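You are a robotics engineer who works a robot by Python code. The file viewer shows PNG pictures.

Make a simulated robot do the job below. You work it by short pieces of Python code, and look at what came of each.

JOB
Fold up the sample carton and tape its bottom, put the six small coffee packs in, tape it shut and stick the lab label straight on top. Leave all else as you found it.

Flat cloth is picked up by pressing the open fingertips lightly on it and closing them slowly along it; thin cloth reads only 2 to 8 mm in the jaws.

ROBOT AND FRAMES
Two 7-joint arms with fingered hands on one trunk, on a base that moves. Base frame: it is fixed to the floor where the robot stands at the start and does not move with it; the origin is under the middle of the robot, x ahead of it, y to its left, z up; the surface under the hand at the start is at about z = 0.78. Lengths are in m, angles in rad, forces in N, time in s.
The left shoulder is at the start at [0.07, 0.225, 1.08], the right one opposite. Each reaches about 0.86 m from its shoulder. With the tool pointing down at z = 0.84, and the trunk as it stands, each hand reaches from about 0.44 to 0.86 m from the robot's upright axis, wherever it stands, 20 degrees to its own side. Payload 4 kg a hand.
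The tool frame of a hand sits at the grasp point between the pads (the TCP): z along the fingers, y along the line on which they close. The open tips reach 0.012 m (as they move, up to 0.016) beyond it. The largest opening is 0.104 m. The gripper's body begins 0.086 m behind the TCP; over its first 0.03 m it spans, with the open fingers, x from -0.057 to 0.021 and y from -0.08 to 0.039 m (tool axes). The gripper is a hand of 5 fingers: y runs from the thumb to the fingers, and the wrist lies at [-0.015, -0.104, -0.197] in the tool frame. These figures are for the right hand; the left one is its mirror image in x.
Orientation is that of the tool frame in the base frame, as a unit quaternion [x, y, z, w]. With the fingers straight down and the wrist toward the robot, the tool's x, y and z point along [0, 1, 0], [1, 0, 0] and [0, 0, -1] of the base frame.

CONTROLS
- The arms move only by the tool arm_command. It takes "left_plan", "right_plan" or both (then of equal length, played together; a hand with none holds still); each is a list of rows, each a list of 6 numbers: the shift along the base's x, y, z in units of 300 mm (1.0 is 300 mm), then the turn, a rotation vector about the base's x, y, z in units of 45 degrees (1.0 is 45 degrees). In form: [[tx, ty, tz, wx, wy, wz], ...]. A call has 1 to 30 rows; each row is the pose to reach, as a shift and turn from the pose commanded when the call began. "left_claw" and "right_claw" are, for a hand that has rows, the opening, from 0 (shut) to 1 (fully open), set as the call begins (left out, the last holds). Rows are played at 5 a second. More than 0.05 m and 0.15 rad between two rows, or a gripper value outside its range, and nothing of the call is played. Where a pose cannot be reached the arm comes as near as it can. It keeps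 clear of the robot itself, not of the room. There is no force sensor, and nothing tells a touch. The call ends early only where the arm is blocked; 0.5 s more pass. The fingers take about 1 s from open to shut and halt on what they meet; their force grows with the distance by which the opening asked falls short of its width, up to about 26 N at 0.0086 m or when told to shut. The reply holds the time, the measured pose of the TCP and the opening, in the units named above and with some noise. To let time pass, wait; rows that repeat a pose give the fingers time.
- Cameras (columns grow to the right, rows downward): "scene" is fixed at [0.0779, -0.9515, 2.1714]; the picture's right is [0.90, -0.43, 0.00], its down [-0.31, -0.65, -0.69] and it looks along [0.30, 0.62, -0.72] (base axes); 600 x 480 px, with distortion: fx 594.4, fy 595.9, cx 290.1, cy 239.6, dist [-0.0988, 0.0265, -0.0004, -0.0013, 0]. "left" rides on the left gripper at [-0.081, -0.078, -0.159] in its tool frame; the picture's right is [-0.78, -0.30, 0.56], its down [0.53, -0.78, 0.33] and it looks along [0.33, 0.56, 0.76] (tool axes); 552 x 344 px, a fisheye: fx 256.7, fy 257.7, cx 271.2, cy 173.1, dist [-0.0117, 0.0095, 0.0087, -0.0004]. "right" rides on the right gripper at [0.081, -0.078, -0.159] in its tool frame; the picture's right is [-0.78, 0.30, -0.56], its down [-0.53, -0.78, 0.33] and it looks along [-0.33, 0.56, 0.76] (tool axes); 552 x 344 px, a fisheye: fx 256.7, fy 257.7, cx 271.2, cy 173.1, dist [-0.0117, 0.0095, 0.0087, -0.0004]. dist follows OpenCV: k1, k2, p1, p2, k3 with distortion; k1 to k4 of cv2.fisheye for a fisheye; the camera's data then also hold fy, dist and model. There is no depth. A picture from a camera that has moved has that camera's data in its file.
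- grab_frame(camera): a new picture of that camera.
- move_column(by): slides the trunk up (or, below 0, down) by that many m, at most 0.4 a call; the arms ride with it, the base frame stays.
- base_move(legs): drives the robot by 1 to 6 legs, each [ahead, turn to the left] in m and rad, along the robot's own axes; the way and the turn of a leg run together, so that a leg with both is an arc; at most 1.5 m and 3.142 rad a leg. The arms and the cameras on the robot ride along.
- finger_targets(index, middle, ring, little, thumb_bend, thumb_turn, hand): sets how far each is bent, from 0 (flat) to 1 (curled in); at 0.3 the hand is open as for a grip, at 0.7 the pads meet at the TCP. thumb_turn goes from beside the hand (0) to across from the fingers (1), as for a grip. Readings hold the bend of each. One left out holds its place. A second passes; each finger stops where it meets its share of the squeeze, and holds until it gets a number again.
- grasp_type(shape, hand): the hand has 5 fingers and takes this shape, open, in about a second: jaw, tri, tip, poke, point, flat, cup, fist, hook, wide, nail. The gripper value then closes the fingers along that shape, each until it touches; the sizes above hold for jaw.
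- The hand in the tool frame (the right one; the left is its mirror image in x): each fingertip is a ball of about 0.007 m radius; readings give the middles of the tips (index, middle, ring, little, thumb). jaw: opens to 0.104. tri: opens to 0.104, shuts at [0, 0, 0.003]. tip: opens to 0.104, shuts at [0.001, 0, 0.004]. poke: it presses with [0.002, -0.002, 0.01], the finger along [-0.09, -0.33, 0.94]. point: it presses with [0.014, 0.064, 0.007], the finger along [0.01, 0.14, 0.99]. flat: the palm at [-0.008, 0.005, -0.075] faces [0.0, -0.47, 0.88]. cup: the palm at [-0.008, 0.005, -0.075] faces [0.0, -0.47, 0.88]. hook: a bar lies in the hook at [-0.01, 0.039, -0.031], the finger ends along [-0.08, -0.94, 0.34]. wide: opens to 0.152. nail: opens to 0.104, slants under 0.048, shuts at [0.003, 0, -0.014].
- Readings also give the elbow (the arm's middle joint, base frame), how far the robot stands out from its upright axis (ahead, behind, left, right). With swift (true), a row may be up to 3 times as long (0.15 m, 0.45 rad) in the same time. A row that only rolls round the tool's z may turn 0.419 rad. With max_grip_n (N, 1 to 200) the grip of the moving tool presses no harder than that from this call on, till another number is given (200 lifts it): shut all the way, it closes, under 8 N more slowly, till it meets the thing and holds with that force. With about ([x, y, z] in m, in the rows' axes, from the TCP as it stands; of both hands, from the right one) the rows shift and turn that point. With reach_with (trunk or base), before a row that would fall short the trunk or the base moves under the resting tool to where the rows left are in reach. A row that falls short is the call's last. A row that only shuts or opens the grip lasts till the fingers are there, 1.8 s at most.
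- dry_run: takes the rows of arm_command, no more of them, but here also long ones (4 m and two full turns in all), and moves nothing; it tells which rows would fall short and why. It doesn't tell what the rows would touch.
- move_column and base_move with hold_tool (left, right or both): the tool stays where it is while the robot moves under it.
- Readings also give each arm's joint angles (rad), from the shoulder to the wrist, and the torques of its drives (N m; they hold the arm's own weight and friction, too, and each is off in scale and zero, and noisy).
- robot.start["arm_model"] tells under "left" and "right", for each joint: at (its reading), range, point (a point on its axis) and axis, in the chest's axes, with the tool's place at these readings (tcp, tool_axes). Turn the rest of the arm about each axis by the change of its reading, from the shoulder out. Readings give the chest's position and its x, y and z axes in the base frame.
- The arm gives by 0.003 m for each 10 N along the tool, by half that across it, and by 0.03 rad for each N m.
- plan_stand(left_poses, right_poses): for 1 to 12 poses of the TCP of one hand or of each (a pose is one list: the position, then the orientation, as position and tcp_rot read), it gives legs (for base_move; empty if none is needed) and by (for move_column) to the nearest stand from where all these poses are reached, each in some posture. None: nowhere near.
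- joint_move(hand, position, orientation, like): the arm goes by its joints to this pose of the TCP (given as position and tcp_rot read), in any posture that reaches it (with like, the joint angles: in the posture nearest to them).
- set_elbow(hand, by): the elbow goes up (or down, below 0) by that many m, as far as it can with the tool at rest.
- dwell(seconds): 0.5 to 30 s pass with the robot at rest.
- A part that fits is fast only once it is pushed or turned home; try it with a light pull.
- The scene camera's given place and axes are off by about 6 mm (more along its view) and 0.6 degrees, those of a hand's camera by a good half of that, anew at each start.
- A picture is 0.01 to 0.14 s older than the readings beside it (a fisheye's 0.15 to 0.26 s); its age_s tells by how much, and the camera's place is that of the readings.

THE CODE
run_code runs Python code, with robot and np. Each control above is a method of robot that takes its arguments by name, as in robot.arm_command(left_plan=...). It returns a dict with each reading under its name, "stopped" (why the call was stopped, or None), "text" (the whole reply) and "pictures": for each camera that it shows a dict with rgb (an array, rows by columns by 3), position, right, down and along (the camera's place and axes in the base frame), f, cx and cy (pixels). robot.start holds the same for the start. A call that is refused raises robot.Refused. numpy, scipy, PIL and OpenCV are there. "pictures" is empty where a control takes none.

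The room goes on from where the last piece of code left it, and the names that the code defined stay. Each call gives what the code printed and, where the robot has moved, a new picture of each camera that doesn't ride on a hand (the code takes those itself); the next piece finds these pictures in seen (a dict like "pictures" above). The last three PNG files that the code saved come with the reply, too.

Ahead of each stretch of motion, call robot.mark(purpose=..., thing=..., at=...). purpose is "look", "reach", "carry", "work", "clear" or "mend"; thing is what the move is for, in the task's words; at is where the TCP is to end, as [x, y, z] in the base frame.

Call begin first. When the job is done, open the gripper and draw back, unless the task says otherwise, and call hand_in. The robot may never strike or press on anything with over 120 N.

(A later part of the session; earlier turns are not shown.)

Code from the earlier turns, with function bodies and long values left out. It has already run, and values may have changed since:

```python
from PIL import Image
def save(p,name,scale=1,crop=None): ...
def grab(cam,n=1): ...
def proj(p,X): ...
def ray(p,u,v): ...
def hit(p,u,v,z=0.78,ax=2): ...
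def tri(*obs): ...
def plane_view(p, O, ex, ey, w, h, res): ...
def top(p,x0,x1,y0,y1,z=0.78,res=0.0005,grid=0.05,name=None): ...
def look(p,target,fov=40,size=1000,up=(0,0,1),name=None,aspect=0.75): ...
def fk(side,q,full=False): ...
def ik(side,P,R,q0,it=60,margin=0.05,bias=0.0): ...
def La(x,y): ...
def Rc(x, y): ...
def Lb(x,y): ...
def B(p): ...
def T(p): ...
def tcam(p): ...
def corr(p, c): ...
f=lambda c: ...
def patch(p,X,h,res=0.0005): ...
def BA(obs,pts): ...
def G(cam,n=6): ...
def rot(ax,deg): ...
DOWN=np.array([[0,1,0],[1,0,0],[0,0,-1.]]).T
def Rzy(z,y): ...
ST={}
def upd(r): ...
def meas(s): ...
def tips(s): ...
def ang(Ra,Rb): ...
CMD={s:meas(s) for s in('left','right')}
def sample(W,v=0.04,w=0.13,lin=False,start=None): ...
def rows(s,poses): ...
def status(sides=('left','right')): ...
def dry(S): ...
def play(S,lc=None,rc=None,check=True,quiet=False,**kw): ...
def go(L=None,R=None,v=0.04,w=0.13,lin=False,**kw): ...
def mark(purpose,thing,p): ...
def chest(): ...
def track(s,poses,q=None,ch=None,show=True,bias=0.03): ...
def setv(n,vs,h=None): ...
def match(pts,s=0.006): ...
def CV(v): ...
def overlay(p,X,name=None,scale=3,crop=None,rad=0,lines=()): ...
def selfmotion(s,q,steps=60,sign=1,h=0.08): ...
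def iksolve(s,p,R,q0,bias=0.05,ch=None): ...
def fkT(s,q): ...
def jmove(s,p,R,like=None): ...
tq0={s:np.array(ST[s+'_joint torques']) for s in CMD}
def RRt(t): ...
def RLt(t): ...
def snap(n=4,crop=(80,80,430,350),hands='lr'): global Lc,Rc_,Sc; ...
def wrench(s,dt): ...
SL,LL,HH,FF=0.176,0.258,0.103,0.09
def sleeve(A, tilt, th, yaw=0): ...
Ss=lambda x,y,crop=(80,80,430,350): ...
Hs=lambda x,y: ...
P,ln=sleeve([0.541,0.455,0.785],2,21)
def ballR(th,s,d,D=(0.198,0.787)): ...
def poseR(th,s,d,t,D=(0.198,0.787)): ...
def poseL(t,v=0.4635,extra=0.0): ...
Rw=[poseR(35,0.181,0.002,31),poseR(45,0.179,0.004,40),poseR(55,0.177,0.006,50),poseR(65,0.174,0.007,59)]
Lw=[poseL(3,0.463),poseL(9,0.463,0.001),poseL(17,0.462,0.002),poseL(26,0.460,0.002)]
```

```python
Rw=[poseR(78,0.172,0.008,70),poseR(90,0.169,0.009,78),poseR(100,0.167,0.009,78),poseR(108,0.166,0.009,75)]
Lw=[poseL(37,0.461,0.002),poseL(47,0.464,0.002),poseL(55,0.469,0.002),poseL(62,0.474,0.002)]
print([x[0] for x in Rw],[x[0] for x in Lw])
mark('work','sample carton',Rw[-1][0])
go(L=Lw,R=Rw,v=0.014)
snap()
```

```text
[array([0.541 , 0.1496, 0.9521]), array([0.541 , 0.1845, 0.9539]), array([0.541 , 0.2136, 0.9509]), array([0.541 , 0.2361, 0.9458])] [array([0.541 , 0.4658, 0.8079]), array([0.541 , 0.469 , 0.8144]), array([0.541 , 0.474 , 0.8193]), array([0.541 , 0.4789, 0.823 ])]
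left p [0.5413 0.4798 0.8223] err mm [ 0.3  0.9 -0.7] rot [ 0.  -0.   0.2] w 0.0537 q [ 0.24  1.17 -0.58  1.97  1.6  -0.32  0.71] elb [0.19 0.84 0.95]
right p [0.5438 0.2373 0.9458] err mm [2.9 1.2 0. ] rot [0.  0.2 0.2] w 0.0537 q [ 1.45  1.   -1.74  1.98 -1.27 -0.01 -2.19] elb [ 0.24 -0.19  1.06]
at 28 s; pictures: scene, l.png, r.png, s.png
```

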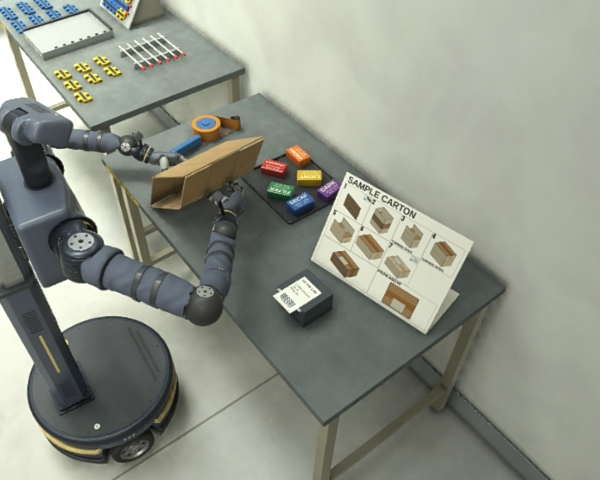

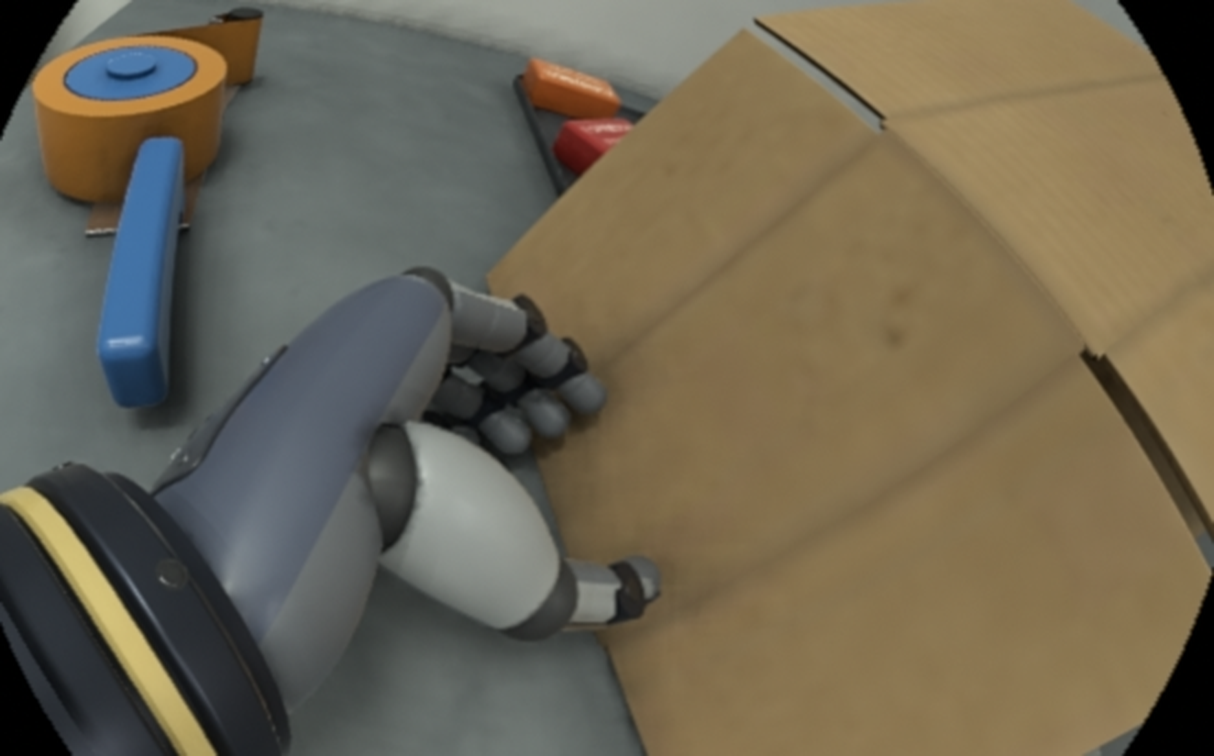

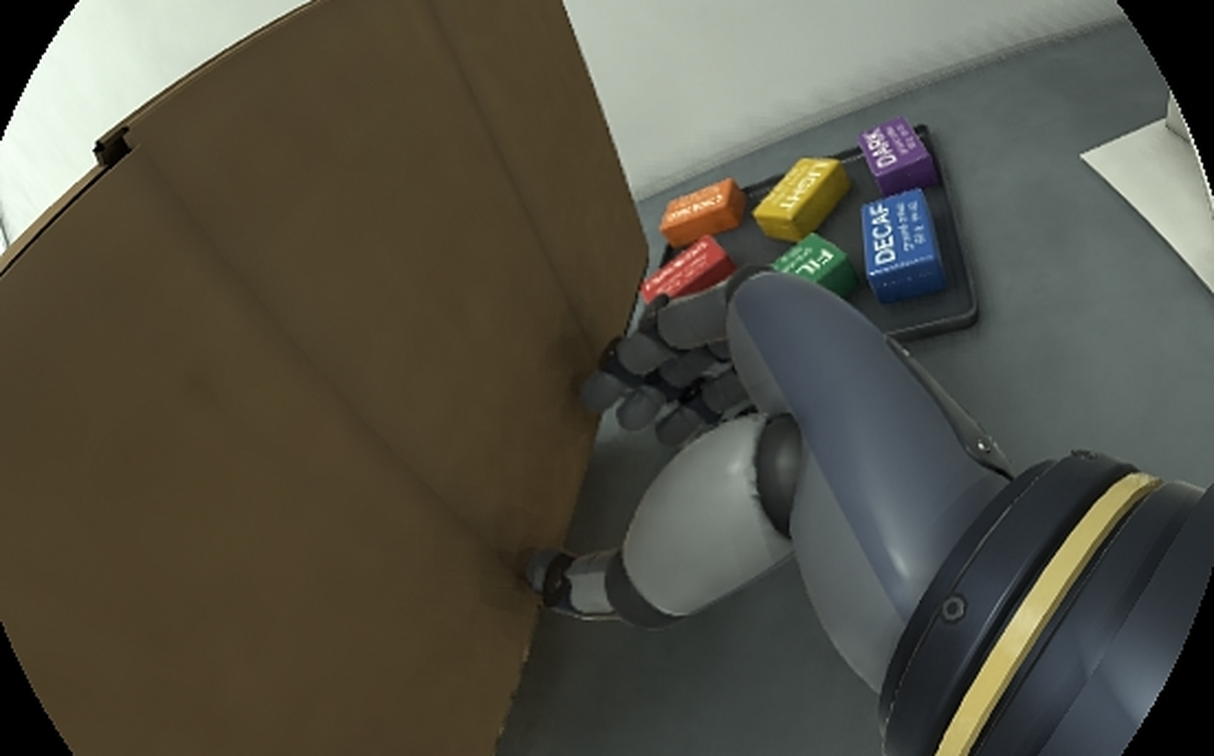

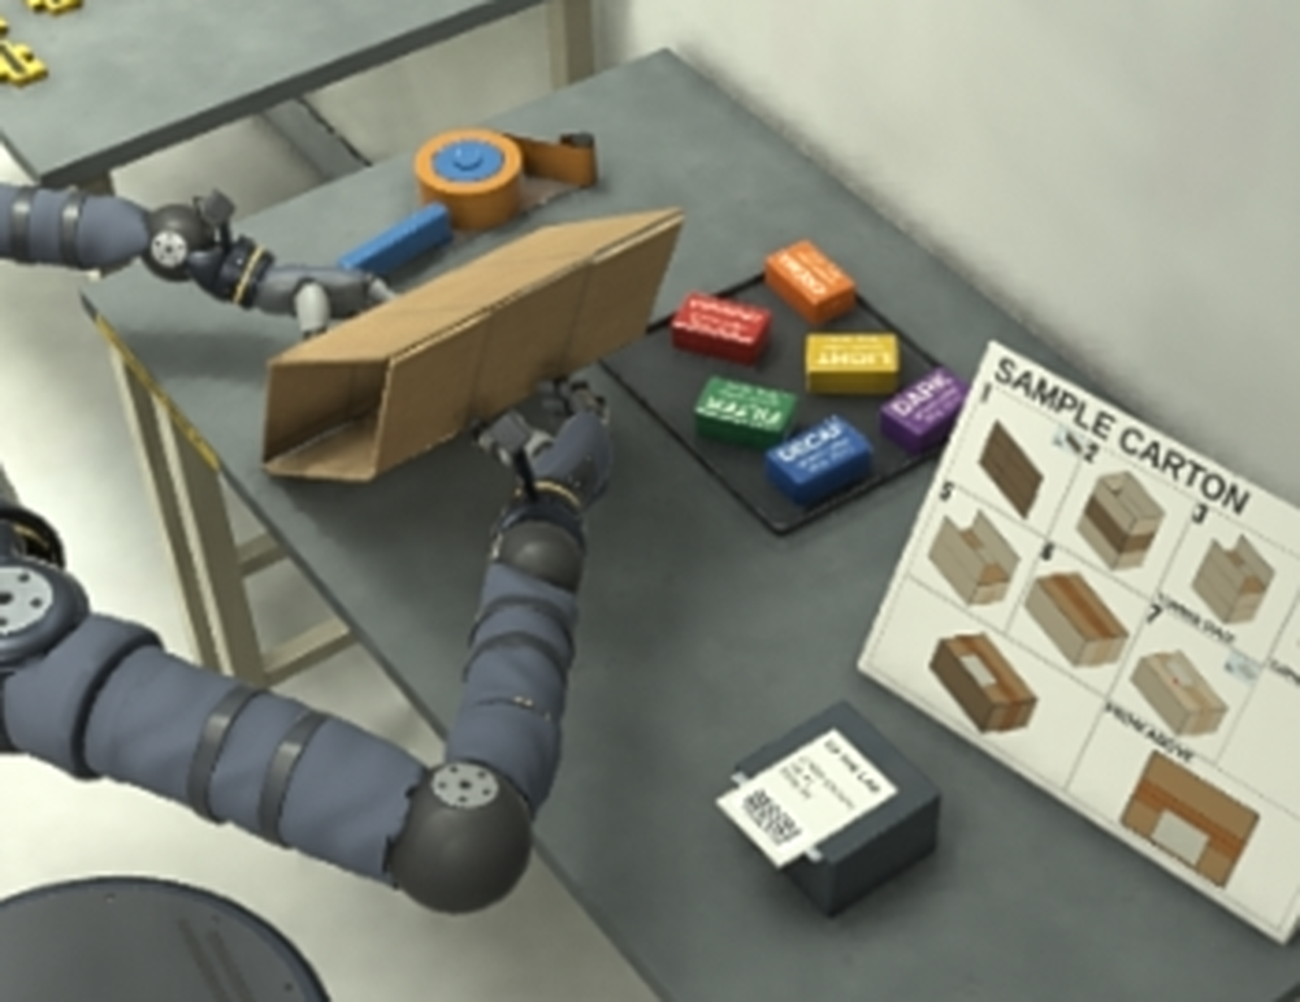

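```python
print('B far end',tri((Sc,*Ss(549,226)),(Lc,*Hs(750,24))))
print('A far end',hit(Lc,*Hs(487,279),0.683,0))
print('B body far',hit(Lc,*Hs(884,124),0.591,0),'B body near',hit(Lc,*Hs(1092,354),0.491,0))
print('D far end',tri((Sc,*Ss(643,338)),(Rc_,*Hs(646,246))),hit(Rc_,*Hs(646,246),0.683,0))
for n,p in [('A',(264,468)),('B',(269,364)),('C',(390,359)),('D',(374,479))]: print(n,'near',hit(Sc,*Ss(*p),0.40,0))
print('C far',hit(Sc,*Ss(683,210),0.683,0),'C body near',hit(Rc_,*Hs(127,130),0.491,0))
print(tips('right'),tips('left'))
print(ST['left_joint torques'],ST['right_joint torques'])
save(Sc,'a.png',9,(130,120,290,240))
```

```text
B far end (array([0.6912, 0.4202, 0.9567]), [0.0016, 0.0016])
A far end [0.683  0.4867 0.7827]
B body far [0.591  0.4218 0.9569] B body near [0.491  0.4145 0.9558]
D far end (array([0.68  , 0.2549, 0.945 ]), [0.0023, 0.0023]) [0.683  0.255  0.9421]
A near [0.4    0.4608 0.7945]
B near [0.4    0.3982 0.9619]
C near [0.4    0.1613 1.1326]
D near [0.4    0.2227 0.9659]
C far [0.683  0.1981 1.1157] C body near [0.491  0.1608 1.0927]
[[0.577  0.2428 0.9499]
 [0.5778 0.2382 0.9333]
 [0.5788 0.2303 0.9195]
 [0.5811 0.2149 0.9088]
 [0.5087 0.2407 0.9453]] [[0.5754 0.4735 0.8255]
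 [0.5747 0.4816 0.81  ]
 [0.576  0.4926 0.7978]
 [0.5774 0.5105 0.7898]
 [0.5065 0.4769 0.8212]]
[8.25, 10.19, 6.74, 3.58, 0.09, 1.09, -0.01] [14.8, 0.26, 8.09, 0.33, 0.23, -1.06, 0.04]
at 28 s; pictures: a.png
```

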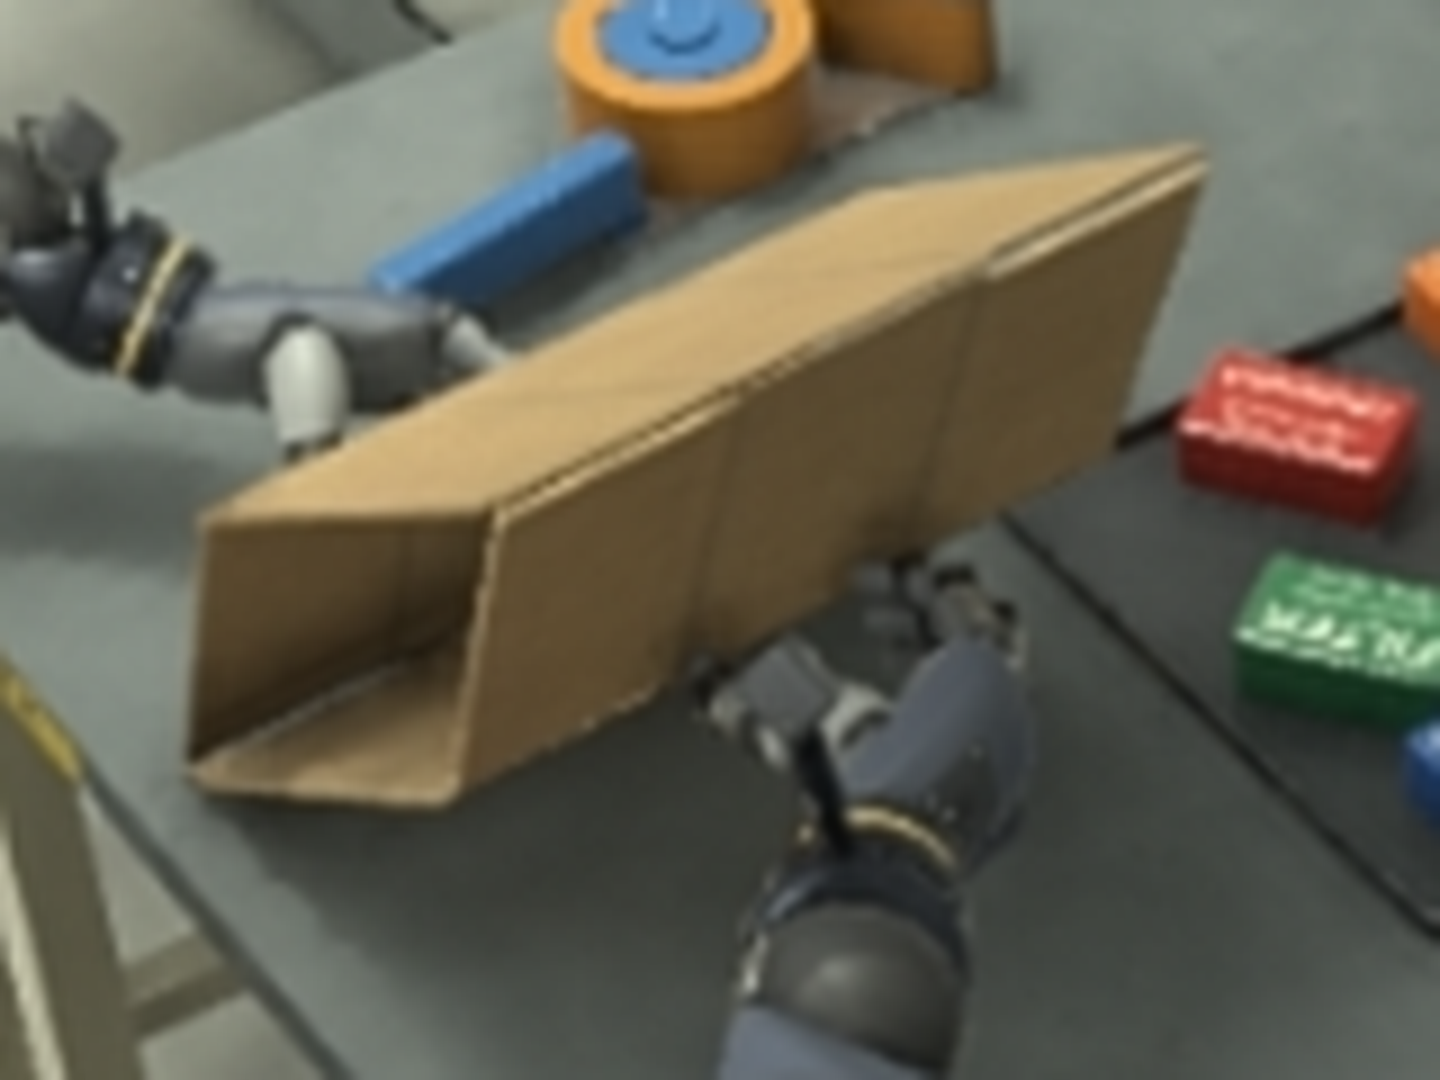

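```python
def pb(v,z,t,u=0.541):
    R=RRt(t);return (np.array([u,v,z])-R@np.array([0.003,0,0.004]),R)
Rw=[pb(0.197,0.942,75),pb(0.141,0.928,72),pb(0.091,0.895,66),pb(0.055,0.868,58),pb(0.025,0.868,45)]
Lw=[poseL(58,0.476,0.002),poseL(48,0.477,0.002),poseL(38,0.479,0.002),poseL(28,0.481,0.002),poseL(22,0.482,0.002)]
mark('mend','sample carton',Rw[-1][0])
go(L=Lw,R=Rw,v=0.016)
snap()
```

```text
left p [0.5405 0.4856 0.8009] err mm [-0.5 -0.7 -0.8] rot [ 0.1 -0.2 -0.3] w 0.0547 q [ 0.55  1.01 -0.7   2.15  0.75 -1.14  1.2 ] elb [0.24 0.81 0.93]
right p [0.5433 0.0188 0.8656] err mm [ 2.5 -1.3 -3.1] rot [ 0.   0.1 -0.3] w 0.054 q [ 0.94  1.27 -1.06  1.77 -1.26  0.65 -2.72] elb [ 0.14 -0.22  1.02]
at 32 s; pictures: scene, l.png, r.png, s.png
```

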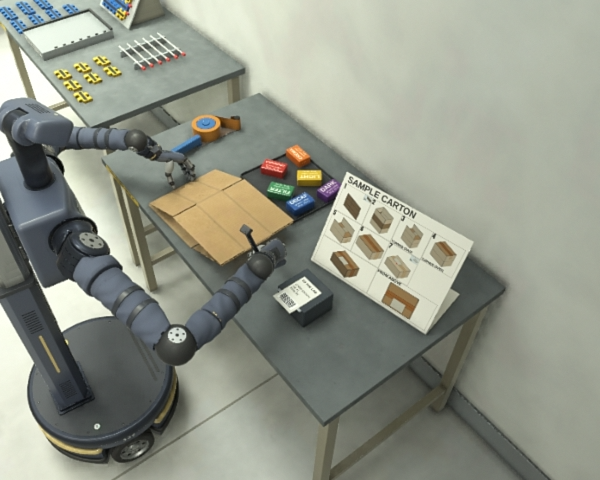

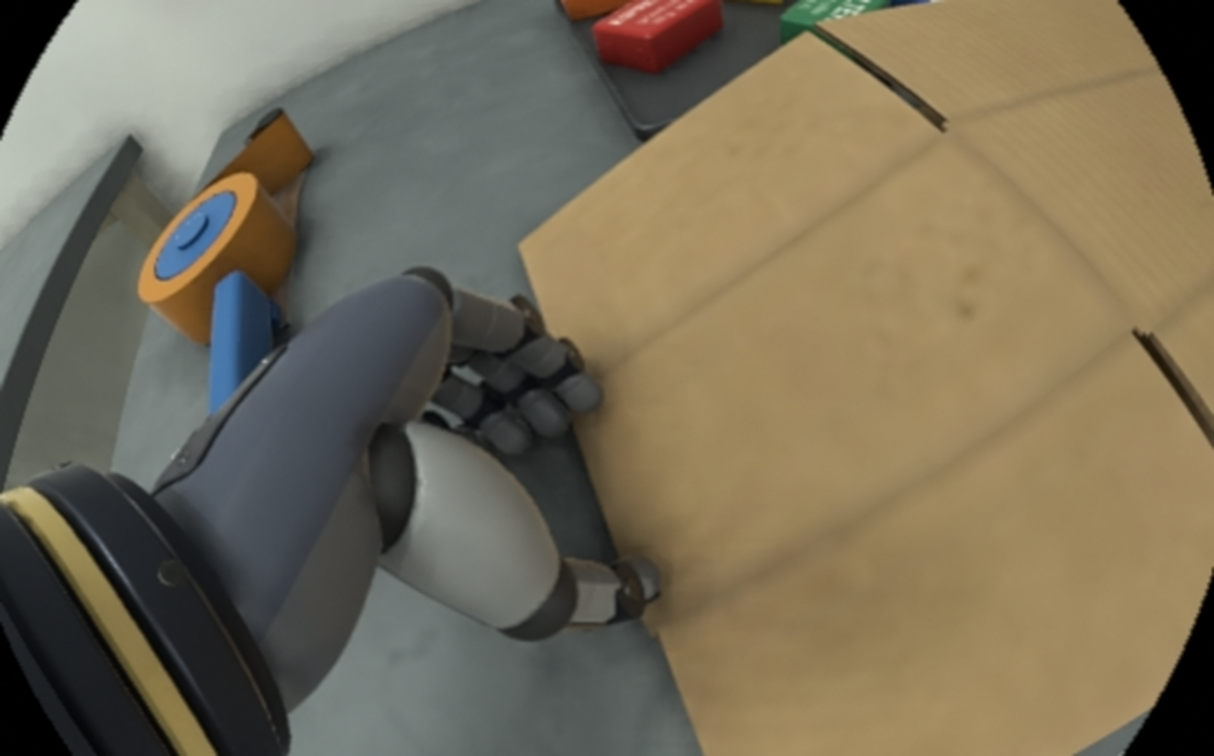

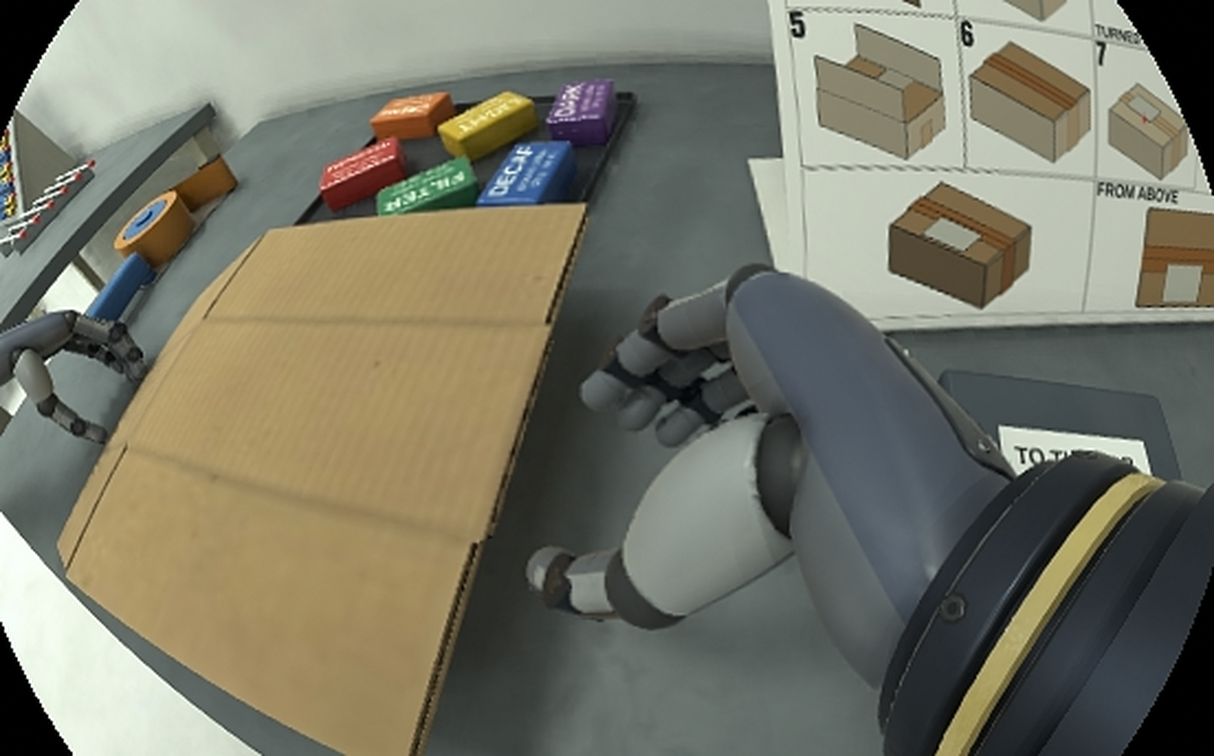

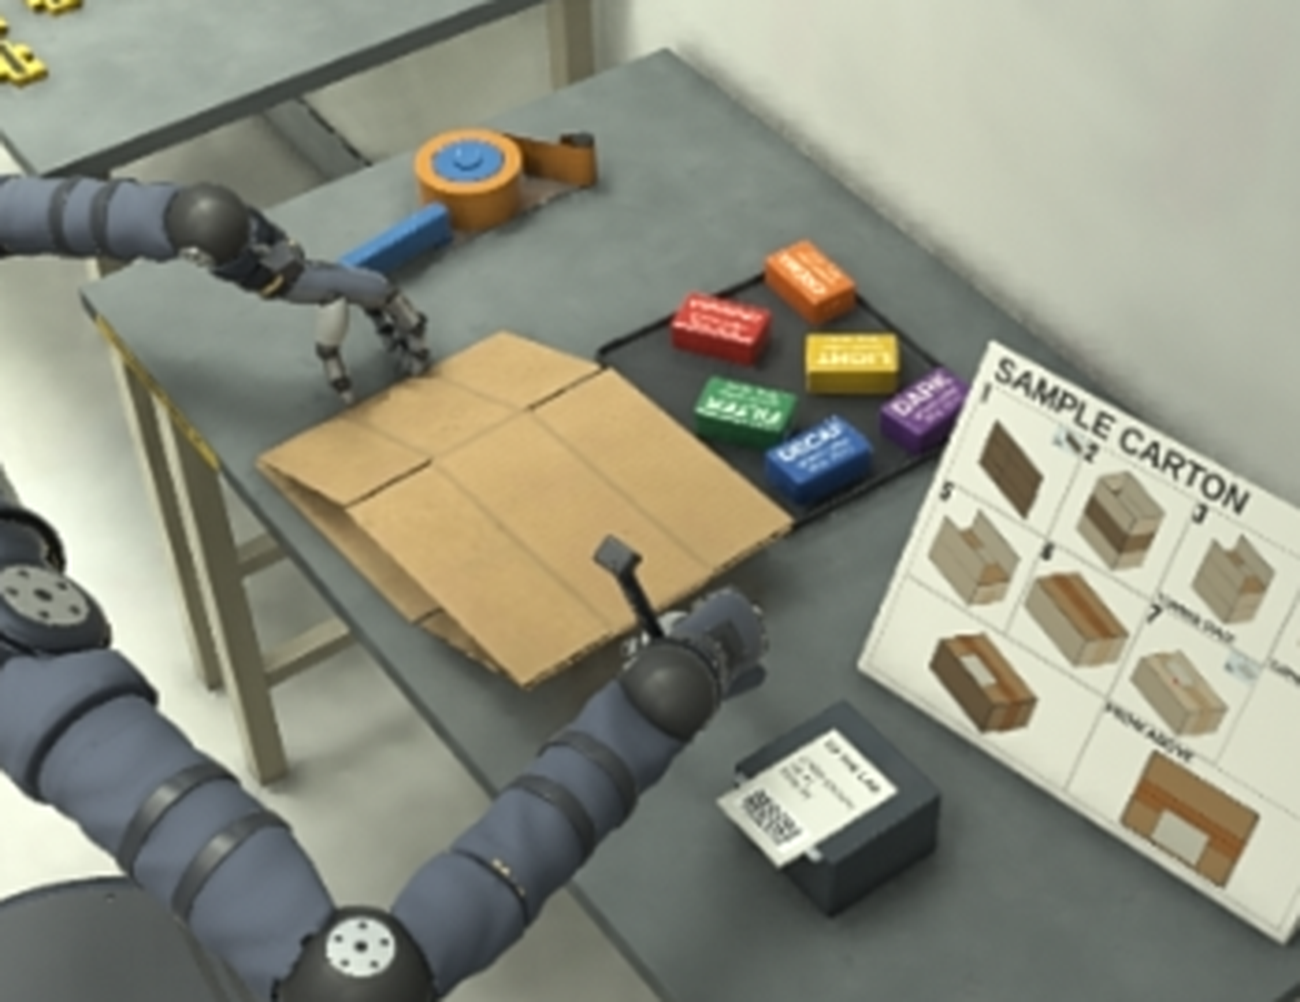

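```python
print('B far end',tri((Sc,*Ss(609,367)),(Lc,*Hs(816,28)),(Rc_,*Hs(266,230))))
print('B far',tri((Sc,*Ss(530,409)),(Lc,*Hs(944,127)),(Rc_,*Hs(205,317))))
print('B near',tri((Sc,*Ss(432,461)),(Lc,*Hs(1137,331)),(Rc_,*Hs(127,447))))
print('A far end',tri((Sc,*Ss(501,331)),(Lc,*Hs(518,245))))
print('A near end',tri((Sc,*Ss(255,461)),(Rc_,*Hs(58,545))))
for n,p in [('C far end',(583,204)),('C far',(545,323)),('C near',(474,543))]: print(n,hit(Rc_,*Hs(*p),0.868))
print('C near end',hit(Sc,*Ss(524,684),0.868),'C far end',hit(Sc,*Ss(793,522),0.868))
print(tips('left'));print(ST['left_joint torques'])
```

```text
B far end (array([0.6905, 0.3284, 0.8567]), [0.0015, 0.0008, 0.0015])
B far (array([0.6026, 0.3234, 0.8552]), [0.0021, 0.0017, 0.0019])
B near (array([0.4982, 0.3184, 0.8547]), [0.0016, 0.0005, 0.0017])
A far end (array([0.6758, 0.4987, 0.7918]), [0.0005, 0.0005])
A near end (array([0.4018, 0.4868, 0.7806]), [0.0013, 0.0013])
C far end [0.6943 0.0651 0.868 ]
C far [0.6089 0.0573 0.868 ]
C near [0.5088 0.0508 0.868 ]
C near end [0.4208 0.0494 0.868 ] C far end [0.6975 0.0667 0.868 ]
[[0.5747 0.4799 0.7988]
 [0.5734 0.496  0.7921]
 [0.5741 0.5123 0.7899]
 [0.575  0.5311 0.7952]
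 [0.5057 0.4829 0.7987]]
[8.72, 6.48, 5.64, 3.11, -0.39, 0.81, 0.0]
at 32 s; pictures: none, as the robot has not moved
```

```python
UC=0.545
def cornerR(th,vA,t,gap=0.0):
    a=np.radians(th);C=np.array([UC,vA-0.26-0.179*np.cos(a),0.785+0.179*np.sin(a)])
    dg=C-np.array([UC,vA,0.787]);dg/=np.linalg.norm(dg)
    R=rot('u',t)@rot('z',-4)@DOWN
    return (C+dg*(0.003+gap)-R@np.array([0.012,0,-0.014]),R)
def blockL(t,v,extra=0.0015):
    p,R=poseL(t,v,extra);p[0]=UC;return p,R
for s_ in CMD: CMD[s_]=(CMD[s_][0]+(meas(s_)[0]-CMD[s_][0])*np.array([1,0.5,0.3]),CMD[s_][1])
Rw=[(np.array([UC,0.022,0.858]),RRt(15)),cornerR(22,0.492,-12,0.008)]
Lw=[blockL(14,0.498,0.004),blockL(8,0.503,0.001)]
R2w=[cornerR(24,0.488,-13),cornerR(35,0.474,-17),cornerR(50,0.455,-22),cornerR(65,0.44,-26),cornerR(80,0.43,-30)]
L2w=[blockL(8,0.497,0.001),blockL(8,0.483,0.001),blockL(12,0.463,0.001),blockL(22,0.446),blockL(33,0.437)]
R3w=[cornerR(95,0.425,-33),cornerR(110,0.42,-35),cornerR(125,0.42,-36)]
L3w=[blockL(44,0.438),blockL(55,0.443),blockL(63,0.458)]
S=sample({'left':Lw+L2w+L3w,'right':Rw+R2w+R3w});track('right',S['right']);print(dry(S))
print([x[0] for x in Rw+R2w+R3w])
```

```text
right 0 [ 1.02  1.26 -1.11  1.81 -1.47  0.71 -2.57] 0.0 0.0 [ 0.15 -0.22  1.03]
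right 2 [ 1.12  1.21 -1.16  1.9  -1.83  0.89 -2.34] 0.0 0.0 [ 0.17 -0.22  1.03]
right 5 [ 1.23  1.07 -1.28  2.   -2.22  1.21 -2.17] 0.0 0.0 [ 0.21 -0.2   1.03]
right 7 [ 1.34  0.93 -1.43  2.04 -2.39  1.45 -2.1 ] 0.0 0.0 [ 0.26 -0.17  1.04]
right 9 [ 1.6   0.79 -1.53  2.04 -2.29  1.67 -2.1 ] 0.0 0.0 [ 0.3  -0.14  1.09]
right 11 [ 1.78  0.63 -1.66  2.   -2.19  1.76 -2.03] 0.0 0.0 [ 0.33 -0.1   1.14]
right 14 [ 1.94  0.31 -1.84  1.87 -2.03  1.77 -1.88] 0.0 0.0 [ 0.36 -0.01  1.19]
right 16 [ 1.95  0.07 -1.93  1.72 -1.96  1.73 -1.78] 0.0 0.0 [0.38 0.07 1.2 ]
 worst 0.0 0.0
every row is in reach
left fingertips at the last pose, as now bent (base frame): [[0.477, 0.564, 0.826], [0.475, 0.571, 0.811], [0.473, 0.582, 0.798], [0.472, 0.599, 0.791], [0.408, 0.553, 0.822]]
right fingertips at the last pose, as now bent (base frame): [[0.518, 0.354, 0.923], [0.519, 0.34, 0.934], [0.521, 0.33, 0.947], [0.523, 0.325, 0.965], [0.45, 0.34, 0.926]]
[array([0.545, 0.022, 0.858]), array([0.5442, 0.0405, 0.8425]), array([0.5442, 0.0467, 0.8474]), array([0.5442, 0.0489, 0.8785]), array([0.5442, 0.0608, 0.9146]), array([0.5442, 0.0847, 0.9412]), array([0.5442, 0.119 , 0.9567]), array([0.5442, 0.1605, 0.9599]), array([0.5442, 0.2011, 0.9505]), array([0.5442, 0.2425, 0.9294])]
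at 32 s; pictures: scene
```

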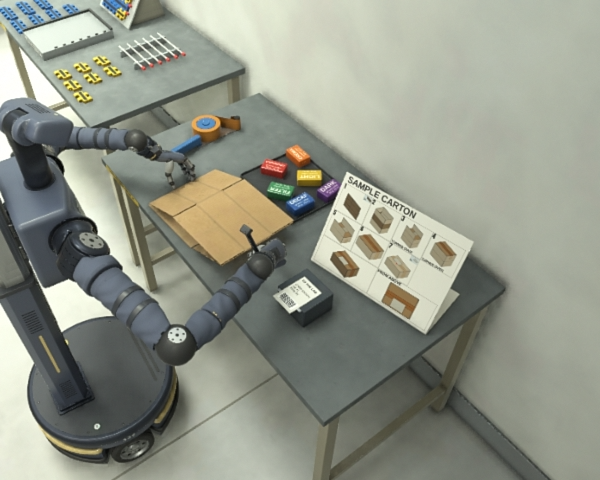

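```python
mark('mend','sample carton',Rw[-1][0])
go(L=Lw,R=Rw,v=0.012,rc=0.42)
snap(hands='')
a=np.hstack([Lc['rgb'][90:300,170:380],Rc_['rgb'][90:300,170:380]]);Image.fromarray(a).resize((1260,630),Image.BICUBIC).save('a.png')
print('B far z',hit(Sc,*Ss(530,409),0.6026,0))
```

```text
left p [0.5456 0.5076 0.7955] err mm [ 0.6  1.1 -0.2] rot [-0.   0.1 -0.1] w 0.0544 q [ 0.67  0.96 -0.81  2.15  0.64 -1.39  1.16] elb [0.27 0.8  0.93]
right p [0.5443 0.041  0.8421] err mm [ 0.1  0.5 -0.4] rot [ 0.  -0.1 -0.5] w 0.0442 q [ 1.29  0.94 -1.37  2.04 -2.4   1.46 -2.12] elb [ 0.25 -0.17  1.03]
B far z [0.6026 0.3252 0.8562]
at 34 s; pictures: scene, s.png, a.png
```

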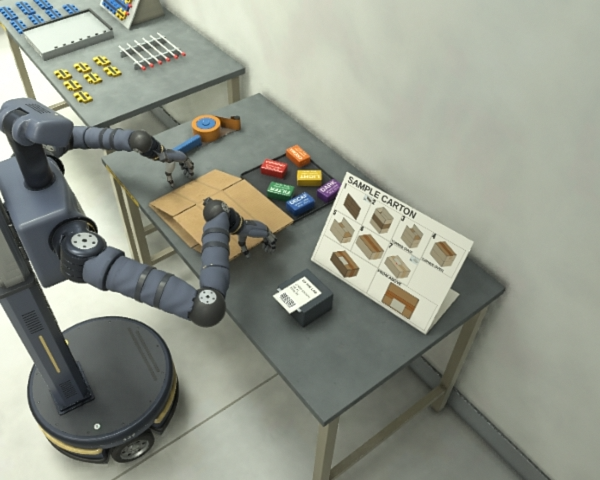

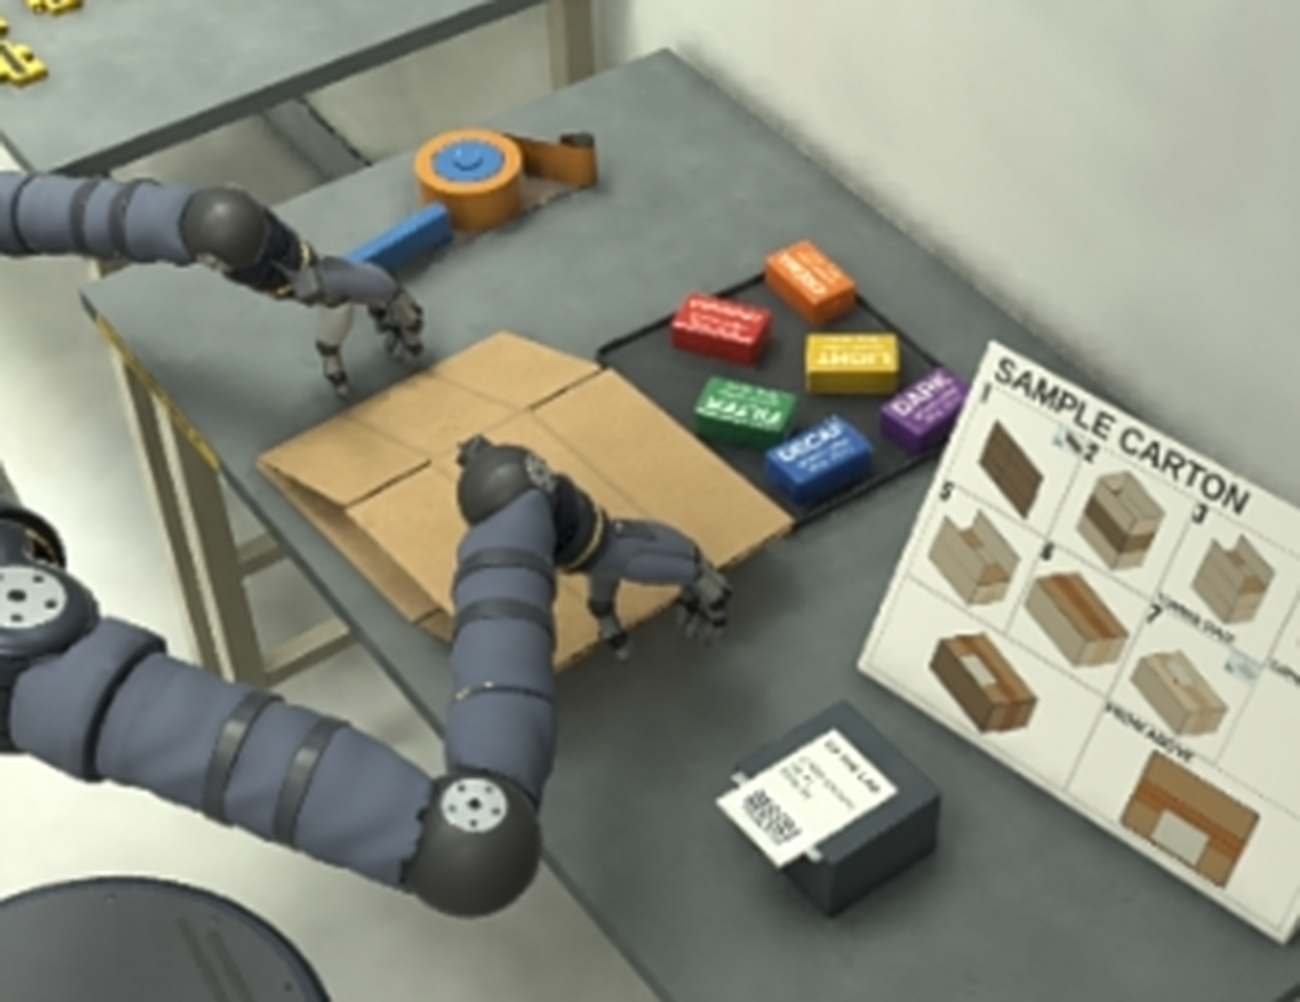

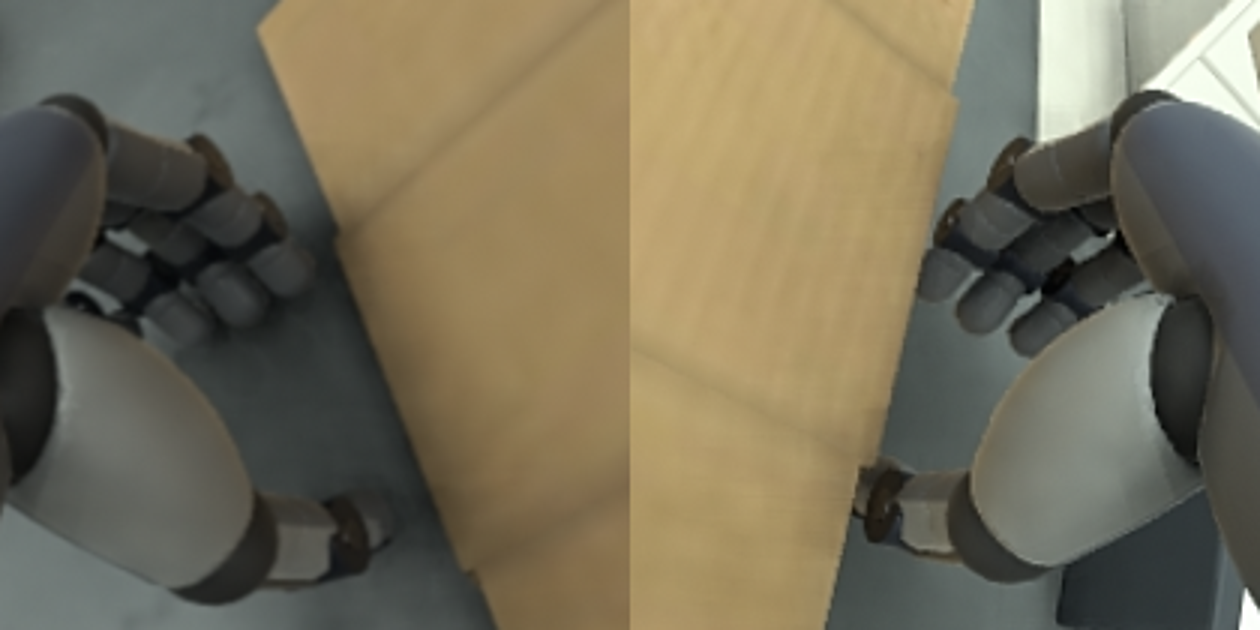

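```python
for (p,R),u in zip(R2w,[0.556,0.556,0.554,0.551,0.548]): p[0]=u
for (p,R),u in zip(L2w,[0.542,0.541,0.541,0.542,0.543]): p[0]=u
mark('work','sample carton',R2w[-1][0])
go(L=L2w,R=[(R2w[0][0]+[0,-0.003,0],R2w[0][1])]+R2w[1:],v=[0.006,0.012,0.014,0.014,0.014])
snap()
```

```text
left p [0.5427 0.4434 0.8069] err mm [-0.3  1.7  1. ] rot [ 0.1 -0.1 -0. ] w 0.0543 q [ 0.52  0.96 -0.7   2.13  0.77 -1.02  1.26] elb [0.25 0.8  0.91]
right p [0.5476 0.1195 0.9574] err mm [-0.4  0.5  0.7] rot [ 0.2  0.  -0.1] w 0.0442 q [ 1.76  0.55 -1.62  1.96 -2.2   1.83 -2.04] elb [ 0.34 -0.08  1.14]
at 37 s; pictures: scene, l.png, r.png, s.png
```

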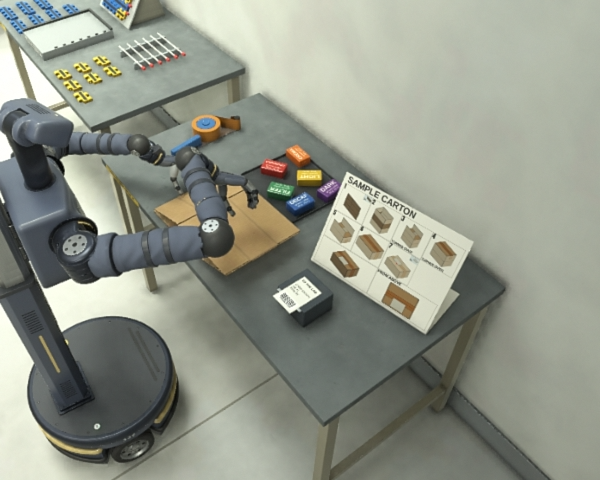

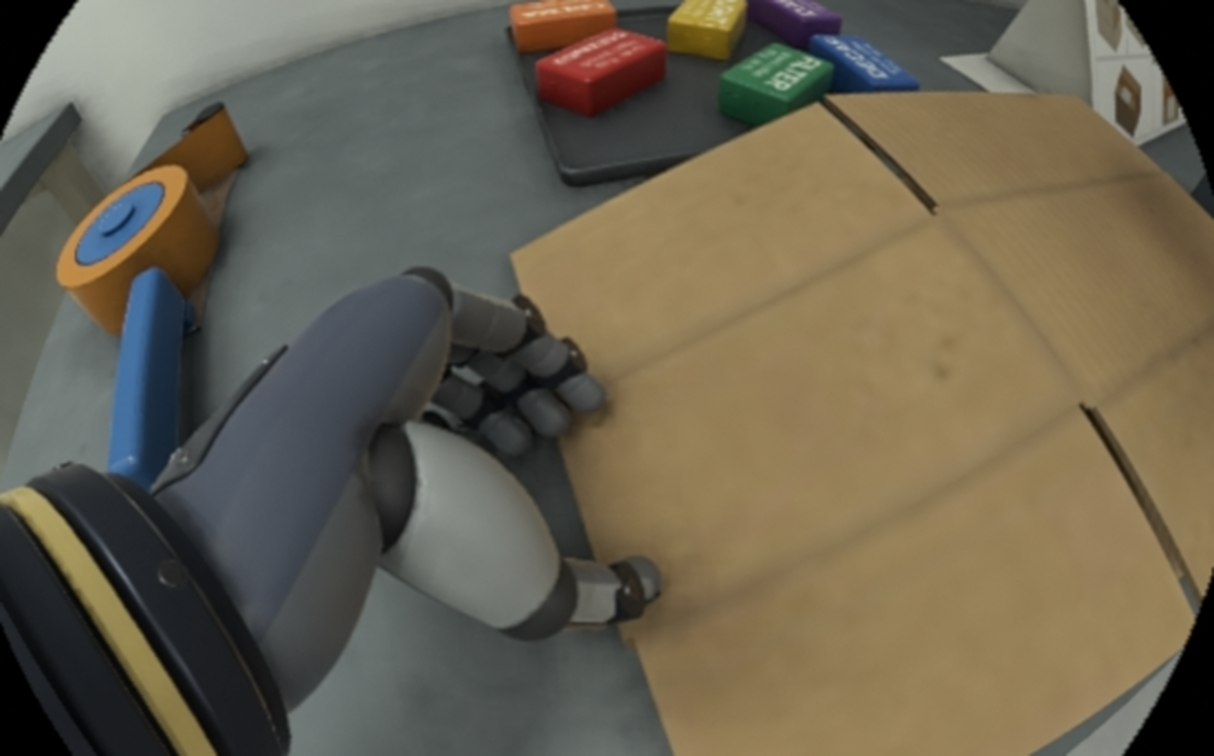

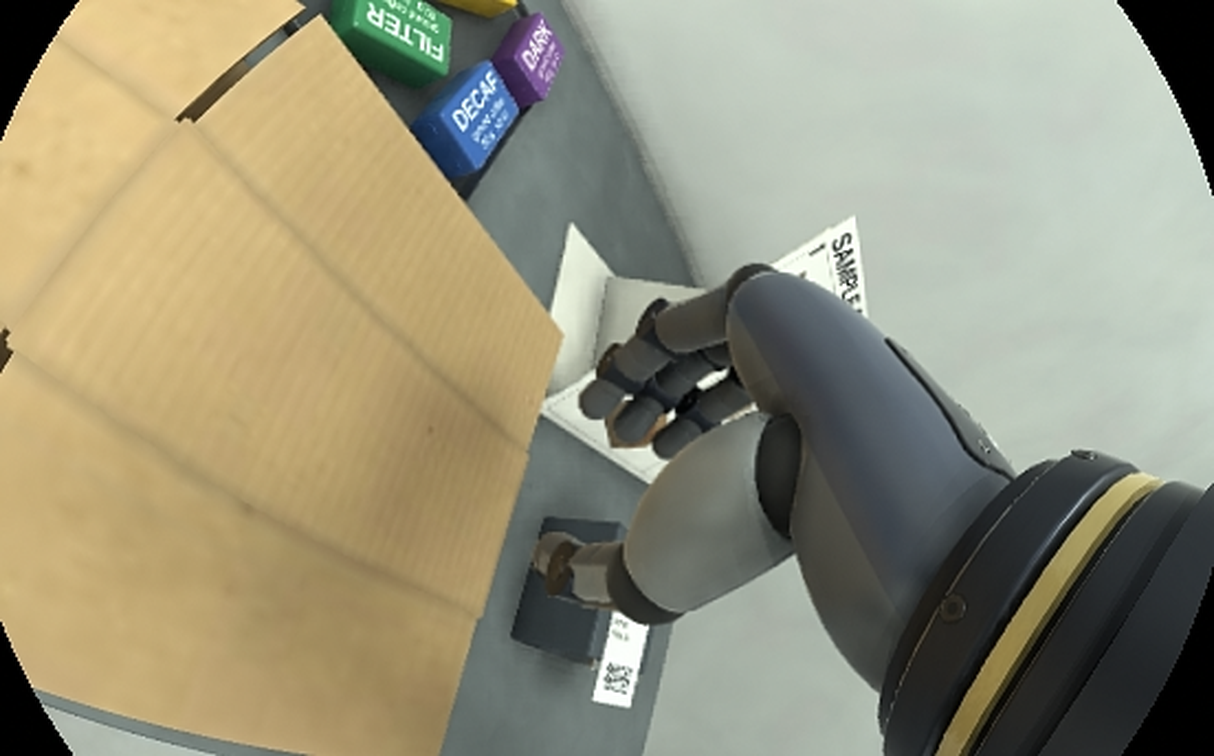

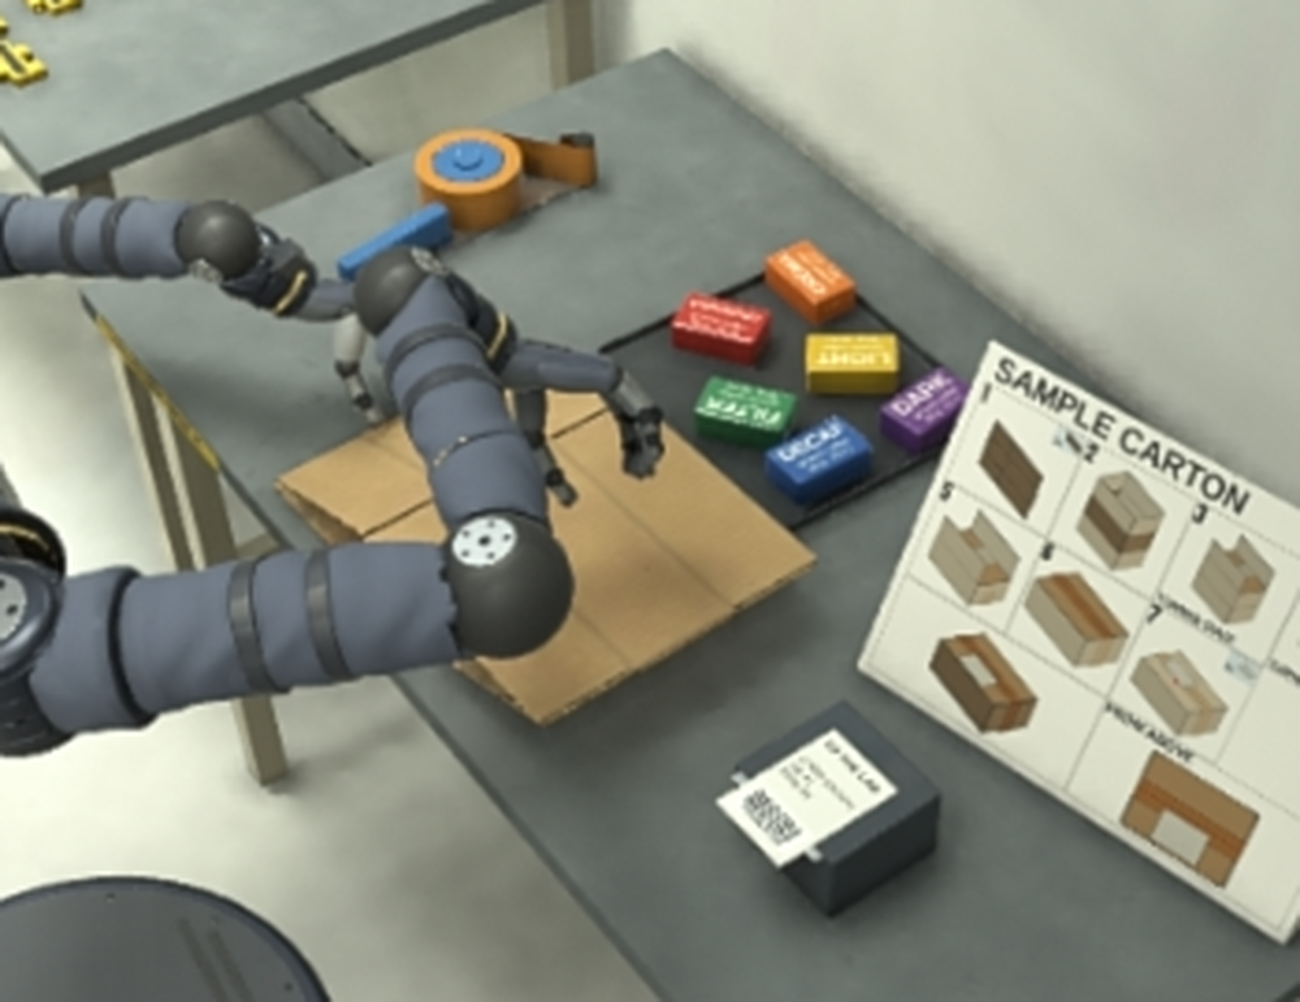

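```python
print('B far',tri((Lc,*Hs(933,210)),(Rc_,*Hs(186,119)),(Sc,*Ss(552,440))))
print('B near',tri((Lc,*Hs(1086,404)),(Rc_,*Hs(8,335))))
print('C far end',tri((Sc,*Ss(816,557)),(Rc_,*Hs(563,333)),(Lc,*Hs(1076,96))))
print('C far',tri((Sc,*Ss(737,606)),(Rc_,*Hs(530,454))),hit(Rc_,*Hs(530,454),0.85))
print('C near',tri((Sc,*Ss(632,670)),(Rc_,*Hs(483,619))),hit(Rc_,*Hs(483,619),0.85))
print('A far end',hit(Lc,*Hs(510,256),0.791),'A near',hit(Lc,*Hs(629,647),0.791))
print(tips('left'))
```

```text
B far (array([0.597 , 0.2846, 0.8512]), [0.0006, 0.0019, 0.0019])
B near (array([0.4945, 0.2822, 0.8535]), [0.0006, 0.0006])
C far end (array([0.6954, 0.033 , 0.8544]), [0.001, 0.0006, 0.0006])
C far (array([0.6074, 0.0257, 0.8558]), [0.0023, 0.0023]) [0.6085 0.0198 0.85  ]
C near (array([0.502 , 0.0206, 0.8556]), [0.0005, 0.0005]) [0.5024 0.0138 0.85  ]
A far end [0.6787 0.4566 0.791 ] A near [0.4882 0.4518 0.791 ]
[[0.5769 0.4372 0.8061]
 [0.5757 0.4517 0.7964]
 [0.5765 0.4673 0.7911]
 [0.5775 0.4868 0.7928]
 [0.5079 0.4405 0.8051]]
at 37 s; pictures: none, as the robot has not moved
```

```python
CP=np.array([0.012,0,-0.022])
def RRc(t,yaw=1.5): return rot('z',yaw)@rot('u',t)@rot('z',-4)@DOWN
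def cR(C,t,yaw=1.5):
    R=RRc(t,yaw);return (np.array(C)-R@CP,R)
def bL(t,v,extra=0.0005,u=0.54,yaw=1.5):
    p,R=poseL(t,v,extra);p[0]=u;return p,rot('z',yaw)@R
mark('mend','sample carton',cR([0.555,0.021,0.853],-6)[0])
go(L=[bL(24,0.455,0.005),bL(12,0.468,0.004),bL(6,0.468)],R=[cR([0.555,0.03,0.94],-15),cR([0.555,0.006,0.895],-8),cR([0.555,0.008,0.853],-6)],v=[0.035,0.025,0.02])
tq0={s:np.array(ST[s+'_joint torques']) for s in CMD}
go(L=[bL(6,0.462)],R=[cR([0.555,0.024,0.854],-6)],v=0.005)
for s_ in CMD: print(s_,wrench(s_,np.array(ST[s_+'_joint torques'])-tq0[s_]))
def close2():
    a=np.hstack([Lc['rgb'][90:300,170:380],Rc_['rgb'][90:300,170:380]]);Image.fromarray(a).resize((1260,630),Image.BICUBIC).save('a.png')
snap(hands='');close2()
```

```text
left p [0.5414 0.4715 0.7949] err mm [1.4 0.1 0.2] rot [ 0.2  0.2 -0. ] w 0.0543 q [ 0.73  0.82 -0.88  2.15  0.54 -1.55  1.22] elb [0.3  0.76 0.91]
right p [ 0.5549 -0.0062  0.8322] err mm [ 0.4  0.1 -0.2] rot [ 0.1  0.1 -0.1] w 0.0442 q [ 1.46  1.09 -1.6   1.95 -2.25  1.13 -2.19] elb [ 0.22 -0.2   1.06]
left p [0.5406 0.4663 0.794 ] err mm [ 0.6  0.9 -0.7] rot [ 0.1  0.2 -0. ] w 0.0543 q [ 0.73  0.81 -0.88  2.15  0.53 -1.56  1.22] elb [0.3  0.76 0.91]
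right p [0.5531 0.0103 0.8345] err mm [-1.5  0.6  1.1] rot [ 0.1  0.1 -0.1] w 0.0442 q [ 1.46  1.05 -1.6   1.97 -2.26  1.17 -2.15] elb [ 0.23 -0.19  1.06]
left [0.7508 0.0037 0.2568]
right [ 1.5224  1.495  -0.8933]
at 40 s; pictures: scene, s.png, a.png
```

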